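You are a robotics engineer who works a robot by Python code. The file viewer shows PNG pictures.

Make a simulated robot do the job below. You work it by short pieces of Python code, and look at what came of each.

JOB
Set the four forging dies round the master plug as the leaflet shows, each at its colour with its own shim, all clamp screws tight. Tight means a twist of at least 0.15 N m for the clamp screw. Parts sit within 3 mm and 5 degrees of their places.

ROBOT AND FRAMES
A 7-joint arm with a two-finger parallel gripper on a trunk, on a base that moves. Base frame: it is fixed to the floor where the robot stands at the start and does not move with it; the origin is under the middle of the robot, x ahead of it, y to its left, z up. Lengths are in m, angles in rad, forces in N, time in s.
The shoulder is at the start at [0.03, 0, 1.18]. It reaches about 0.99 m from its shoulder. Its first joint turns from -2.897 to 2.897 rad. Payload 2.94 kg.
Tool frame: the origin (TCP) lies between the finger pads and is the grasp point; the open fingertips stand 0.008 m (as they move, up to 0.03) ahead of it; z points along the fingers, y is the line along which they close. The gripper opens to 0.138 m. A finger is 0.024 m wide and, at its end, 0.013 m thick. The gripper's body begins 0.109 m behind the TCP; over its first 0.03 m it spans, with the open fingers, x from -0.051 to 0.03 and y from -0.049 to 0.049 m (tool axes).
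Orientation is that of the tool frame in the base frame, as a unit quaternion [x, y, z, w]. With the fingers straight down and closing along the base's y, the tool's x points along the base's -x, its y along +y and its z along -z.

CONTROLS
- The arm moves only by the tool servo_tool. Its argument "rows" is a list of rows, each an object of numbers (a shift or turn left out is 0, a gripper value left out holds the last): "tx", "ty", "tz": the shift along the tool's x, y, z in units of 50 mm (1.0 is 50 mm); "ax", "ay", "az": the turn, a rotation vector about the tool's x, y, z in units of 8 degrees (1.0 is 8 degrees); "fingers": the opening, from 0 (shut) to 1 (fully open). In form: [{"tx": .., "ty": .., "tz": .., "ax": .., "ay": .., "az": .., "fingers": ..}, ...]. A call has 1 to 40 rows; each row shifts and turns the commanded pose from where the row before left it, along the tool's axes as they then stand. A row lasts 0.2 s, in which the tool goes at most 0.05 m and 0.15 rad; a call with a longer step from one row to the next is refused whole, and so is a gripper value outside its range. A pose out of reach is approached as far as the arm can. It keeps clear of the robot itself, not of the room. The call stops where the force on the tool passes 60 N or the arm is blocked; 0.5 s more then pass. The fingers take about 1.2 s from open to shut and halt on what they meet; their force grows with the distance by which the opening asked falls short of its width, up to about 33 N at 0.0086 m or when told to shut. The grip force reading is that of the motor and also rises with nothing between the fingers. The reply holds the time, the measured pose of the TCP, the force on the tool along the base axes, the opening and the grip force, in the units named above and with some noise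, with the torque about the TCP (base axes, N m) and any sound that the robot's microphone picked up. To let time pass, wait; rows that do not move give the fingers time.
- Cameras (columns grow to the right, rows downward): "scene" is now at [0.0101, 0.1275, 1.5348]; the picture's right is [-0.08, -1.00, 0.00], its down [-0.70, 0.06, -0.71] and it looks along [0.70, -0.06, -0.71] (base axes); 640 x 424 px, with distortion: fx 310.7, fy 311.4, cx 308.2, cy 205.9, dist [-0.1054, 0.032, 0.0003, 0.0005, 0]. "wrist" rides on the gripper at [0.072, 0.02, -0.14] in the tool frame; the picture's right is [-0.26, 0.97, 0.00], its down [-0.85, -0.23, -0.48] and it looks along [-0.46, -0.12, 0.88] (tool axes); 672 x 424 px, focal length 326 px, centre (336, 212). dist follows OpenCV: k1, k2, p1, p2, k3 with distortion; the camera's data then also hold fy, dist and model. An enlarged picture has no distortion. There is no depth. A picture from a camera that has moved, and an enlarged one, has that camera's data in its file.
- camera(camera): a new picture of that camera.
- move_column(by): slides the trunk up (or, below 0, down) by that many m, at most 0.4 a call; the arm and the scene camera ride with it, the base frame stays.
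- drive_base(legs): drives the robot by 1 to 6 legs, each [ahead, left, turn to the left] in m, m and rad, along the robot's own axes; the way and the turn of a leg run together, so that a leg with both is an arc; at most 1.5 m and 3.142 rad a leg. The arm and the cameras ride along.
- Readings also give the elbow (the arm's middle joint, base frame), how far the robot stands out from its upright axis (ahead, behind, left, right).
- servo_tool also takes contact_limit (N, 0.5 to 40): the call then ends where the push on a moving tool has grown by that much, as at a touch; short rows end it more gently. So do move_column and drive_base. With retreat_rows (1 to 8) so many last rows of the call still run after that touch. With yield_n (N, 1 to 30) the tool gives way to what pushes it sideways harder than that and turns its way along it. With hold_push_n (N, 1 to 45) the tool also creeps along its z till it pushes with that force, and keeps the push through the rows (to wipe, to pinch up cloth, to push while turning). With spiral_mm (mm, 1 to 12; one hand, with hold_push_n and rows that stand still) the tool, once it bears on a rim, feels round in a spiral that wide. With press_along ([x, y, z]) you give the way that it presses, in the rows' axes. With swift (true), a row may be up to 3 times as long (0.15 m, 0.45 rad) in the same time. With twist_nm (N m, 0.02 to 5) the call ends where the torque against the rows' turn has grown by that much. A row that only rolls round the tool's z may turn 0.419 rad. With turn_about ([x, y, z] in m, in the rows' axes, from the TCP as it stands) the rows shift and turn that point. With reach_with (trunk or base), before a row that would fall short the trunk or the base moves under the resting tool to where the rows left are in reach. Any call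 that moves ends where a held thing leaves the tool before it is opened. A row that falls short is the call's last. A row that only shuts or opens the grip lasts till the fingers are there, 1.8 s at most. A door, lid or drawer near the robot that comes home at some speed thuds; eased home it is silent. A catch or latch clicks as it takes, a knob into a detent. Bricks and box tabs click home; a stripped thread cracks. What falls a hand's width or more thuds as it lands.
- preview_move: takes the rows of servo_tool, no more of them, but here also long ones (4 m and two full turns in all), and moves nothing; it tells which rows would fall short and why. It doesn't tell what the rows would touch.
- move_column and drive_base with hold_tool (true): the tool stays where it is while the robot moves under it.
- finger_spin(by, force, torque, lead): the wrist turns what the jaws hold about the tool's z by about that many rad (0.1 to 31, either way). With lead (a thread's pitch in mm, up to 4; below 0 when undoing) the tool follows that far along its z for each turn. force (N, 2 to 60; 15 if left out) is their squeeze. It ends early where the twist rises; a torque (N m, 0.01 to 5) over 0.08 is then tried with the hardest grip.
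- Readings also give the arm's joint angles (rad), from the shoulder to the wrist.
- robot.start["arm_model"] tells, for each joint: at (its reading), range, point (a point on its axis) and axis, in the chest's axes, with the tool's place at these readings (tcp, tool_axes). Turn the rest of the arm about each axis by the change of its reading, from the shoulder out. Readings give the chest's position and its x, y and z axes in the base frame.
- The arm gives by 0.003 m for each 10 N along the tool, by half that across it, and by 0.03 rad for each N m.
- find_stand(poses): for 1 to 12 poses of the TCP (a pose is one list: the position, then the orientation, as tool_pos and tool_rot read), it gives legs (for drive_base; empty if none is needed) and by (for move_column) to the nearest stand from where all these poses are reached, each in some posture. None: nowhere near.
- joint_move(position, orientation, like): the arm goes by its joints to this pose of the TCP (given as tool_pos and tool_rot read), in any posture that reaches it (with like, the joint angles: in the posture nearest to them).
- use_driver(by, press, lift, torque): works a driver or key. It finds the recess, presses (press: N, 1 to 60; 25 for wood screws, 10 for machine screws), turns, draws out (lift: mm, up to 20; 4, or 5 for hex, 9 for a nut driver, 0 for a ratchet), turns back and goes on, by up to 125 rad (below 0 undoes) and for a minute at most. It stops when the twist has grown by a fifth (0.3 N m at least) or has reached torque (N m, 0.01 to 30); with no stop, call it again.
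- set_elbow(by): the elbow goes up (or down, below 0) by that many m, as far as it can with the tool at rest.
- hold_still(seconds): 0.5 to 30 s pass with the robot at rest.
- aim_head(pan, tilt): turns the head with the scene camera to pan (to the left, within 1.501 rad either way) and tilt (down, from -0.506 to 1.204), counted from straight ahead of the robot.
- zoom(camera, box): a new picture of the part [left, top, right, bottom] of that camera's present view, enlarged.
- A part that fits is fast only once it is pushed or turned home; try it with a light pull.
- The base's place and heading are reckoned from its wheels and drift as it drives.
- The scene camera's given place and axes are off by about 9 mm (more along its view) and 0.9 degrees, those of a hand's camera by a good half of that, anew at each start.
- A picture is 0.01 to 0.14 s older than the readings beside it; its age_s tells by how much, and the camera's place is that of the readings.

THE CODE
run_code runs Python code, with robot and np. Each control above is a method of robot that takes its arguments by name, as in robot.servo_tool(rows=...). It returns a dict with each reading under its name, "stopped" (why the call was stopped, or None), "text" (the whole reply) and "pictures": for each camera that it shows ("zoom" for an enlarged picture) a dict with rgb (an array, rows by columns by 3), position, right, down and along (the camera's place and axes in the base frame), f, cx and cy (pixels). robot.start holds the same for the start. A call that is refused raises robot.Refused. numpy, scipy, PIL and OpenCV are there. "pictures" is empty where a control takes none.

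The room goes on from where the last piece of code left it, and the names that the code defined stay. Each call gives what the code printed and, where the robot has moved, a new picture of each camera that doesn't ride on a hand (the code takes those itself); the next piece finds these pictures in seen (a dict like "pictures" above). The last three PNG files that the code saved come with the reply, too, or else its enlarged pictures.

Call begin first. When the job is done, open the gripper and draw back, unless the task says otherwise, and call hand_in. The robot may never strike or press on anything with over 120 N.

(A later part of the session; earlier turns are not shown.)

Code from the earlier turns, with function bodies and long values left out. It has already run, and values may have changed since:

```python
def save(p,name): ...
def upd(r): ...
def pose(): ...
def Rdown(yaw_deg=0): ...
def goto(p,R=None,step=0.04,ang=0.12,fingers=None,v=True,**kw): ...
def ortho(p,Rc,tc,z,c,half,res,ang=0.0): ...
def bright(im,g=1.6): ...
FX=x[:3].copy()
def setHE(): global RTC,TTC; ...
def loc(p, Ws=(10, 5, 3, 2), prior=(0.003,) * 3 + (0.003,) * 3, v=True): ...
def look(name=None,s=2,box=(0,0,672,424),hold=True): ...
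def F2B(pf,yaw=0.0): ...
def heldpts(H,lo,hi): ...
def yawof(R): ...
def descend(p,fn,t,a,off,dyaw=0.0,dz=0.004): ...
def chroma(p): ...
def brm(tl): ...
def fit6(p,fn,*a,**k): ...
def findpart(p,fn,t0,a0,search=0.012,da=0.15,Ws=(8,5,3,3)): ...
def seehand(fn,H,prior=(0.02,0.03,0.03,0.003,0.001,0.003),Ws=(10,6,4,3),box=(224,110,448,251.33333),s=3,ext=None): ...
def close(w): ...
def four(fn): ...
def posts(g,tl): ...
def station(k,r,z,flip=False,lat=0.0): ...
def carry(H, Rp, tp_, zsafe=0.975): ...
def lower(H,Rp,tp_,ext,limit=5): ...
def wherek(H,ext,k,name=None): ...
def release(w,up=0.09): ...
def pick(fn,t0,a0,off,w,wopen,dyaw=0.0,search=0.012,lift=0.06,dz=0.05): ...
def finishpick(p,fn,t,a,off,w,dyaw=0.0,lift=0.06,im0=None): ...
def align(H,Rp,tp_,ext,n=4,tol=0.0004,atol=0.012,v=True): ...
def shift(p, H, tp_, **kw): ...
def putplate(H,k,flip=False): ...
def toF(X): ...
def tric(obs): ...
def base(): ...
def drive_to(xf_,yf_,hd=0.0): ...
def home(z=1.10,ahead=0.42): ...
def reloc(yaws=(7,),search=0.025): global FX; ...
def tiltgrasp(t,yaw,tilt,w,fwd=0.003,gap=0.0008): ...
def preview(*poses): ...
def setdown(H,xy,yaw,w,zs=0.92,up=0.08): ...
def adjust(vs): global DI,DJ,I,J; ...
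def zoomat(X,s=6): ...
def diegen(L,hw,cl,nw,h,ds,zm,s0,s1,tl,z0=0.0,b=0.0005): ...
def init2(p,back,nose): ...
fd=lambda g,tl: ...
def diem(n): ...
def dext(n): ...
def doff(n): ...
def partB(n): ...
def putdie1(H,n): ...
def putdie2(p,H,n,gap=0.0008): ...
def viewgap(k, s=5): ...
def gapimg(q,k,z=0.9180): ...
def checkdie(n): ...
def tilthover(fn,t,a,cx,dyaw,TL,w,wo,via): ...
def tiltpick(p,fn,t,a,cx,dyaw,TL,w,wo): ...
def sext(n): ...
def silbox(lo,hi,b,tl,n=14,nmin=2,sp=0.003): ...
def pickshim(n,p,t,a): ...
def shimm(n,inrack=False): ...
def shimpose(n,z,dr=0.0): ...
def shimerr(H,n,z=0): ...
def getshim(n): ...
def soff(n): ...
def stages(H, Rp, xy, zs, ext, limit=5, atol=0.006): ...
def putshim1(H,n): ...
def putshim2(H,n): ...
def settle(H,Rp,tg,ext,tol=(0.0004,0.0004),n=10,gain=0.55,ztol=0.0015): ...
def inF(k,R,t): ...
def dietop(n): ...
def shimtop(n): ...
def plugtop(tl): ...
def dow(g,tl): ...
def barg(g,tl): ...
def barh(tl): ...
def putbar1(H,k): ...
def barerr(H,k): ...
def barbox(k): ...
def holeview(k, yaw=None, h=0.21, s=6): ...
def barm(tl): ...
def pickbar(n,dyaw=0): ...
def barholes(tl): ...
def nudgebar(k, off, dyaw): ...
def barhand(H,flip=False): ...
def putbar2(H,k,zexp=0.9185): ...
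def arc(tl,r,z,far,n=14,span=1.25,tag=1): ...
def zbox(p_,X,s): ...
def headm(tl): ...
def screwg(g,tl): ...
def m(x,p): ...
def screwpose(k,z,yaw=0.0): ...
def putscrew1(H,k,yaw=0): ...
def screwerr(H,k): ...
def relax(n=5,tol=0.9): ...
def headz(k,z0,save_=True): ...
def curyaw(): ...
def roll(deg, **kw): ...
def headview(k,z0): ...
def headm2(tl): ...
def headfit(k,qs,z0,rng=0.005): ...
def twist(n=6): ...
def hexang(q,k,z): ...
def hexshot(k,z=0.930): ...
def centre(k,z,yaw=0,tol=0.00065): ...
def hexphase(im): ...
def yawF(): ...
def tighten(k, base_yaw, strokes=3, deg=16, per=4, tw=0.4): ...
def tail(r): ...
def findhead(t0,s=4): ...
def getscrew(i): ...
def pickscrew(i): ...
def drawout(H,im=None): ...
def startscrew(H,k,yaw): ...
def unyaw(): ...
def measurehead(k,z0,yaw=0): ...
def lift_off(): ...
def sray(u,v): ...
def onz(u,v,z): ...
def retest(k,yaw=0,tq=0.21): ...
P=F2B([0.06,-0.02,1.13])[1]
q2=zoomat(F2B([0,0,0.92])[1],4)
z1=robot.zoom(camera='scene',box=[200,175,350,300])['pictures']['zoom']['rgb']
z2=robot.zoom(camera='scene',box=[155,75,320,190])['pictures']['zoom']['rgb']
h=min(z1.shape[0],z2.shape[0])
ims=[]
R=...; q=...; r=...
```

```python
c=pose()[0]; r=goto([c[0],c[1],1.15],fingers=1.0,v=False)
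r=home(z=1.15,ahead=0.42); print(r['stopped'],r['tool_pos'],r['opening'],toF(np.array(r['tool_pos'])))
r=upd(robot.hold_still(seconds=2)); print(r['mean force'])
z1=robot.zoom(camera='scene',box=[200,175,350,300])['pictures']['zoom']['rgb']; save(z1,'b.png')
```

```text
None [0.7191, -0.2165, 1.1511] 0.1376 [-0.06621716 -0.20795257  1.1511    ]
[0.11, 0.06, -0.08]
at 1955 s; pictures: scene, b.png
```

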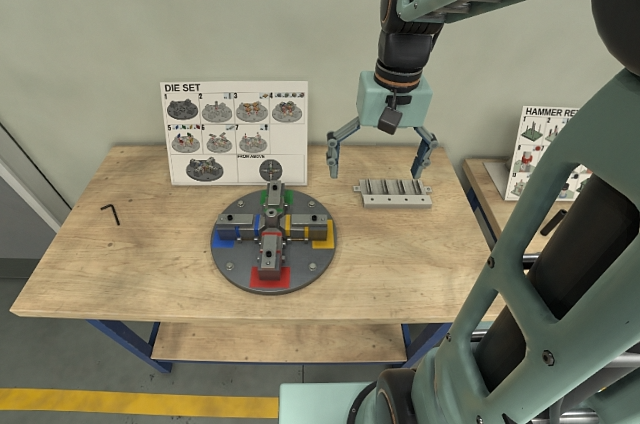

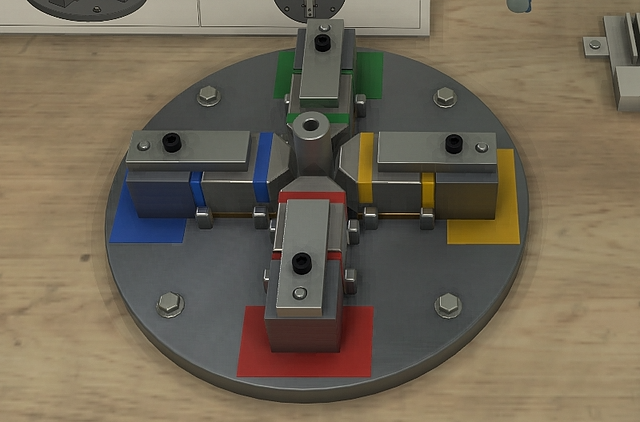

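Request:
hand_in()

```text
Handed in.
```

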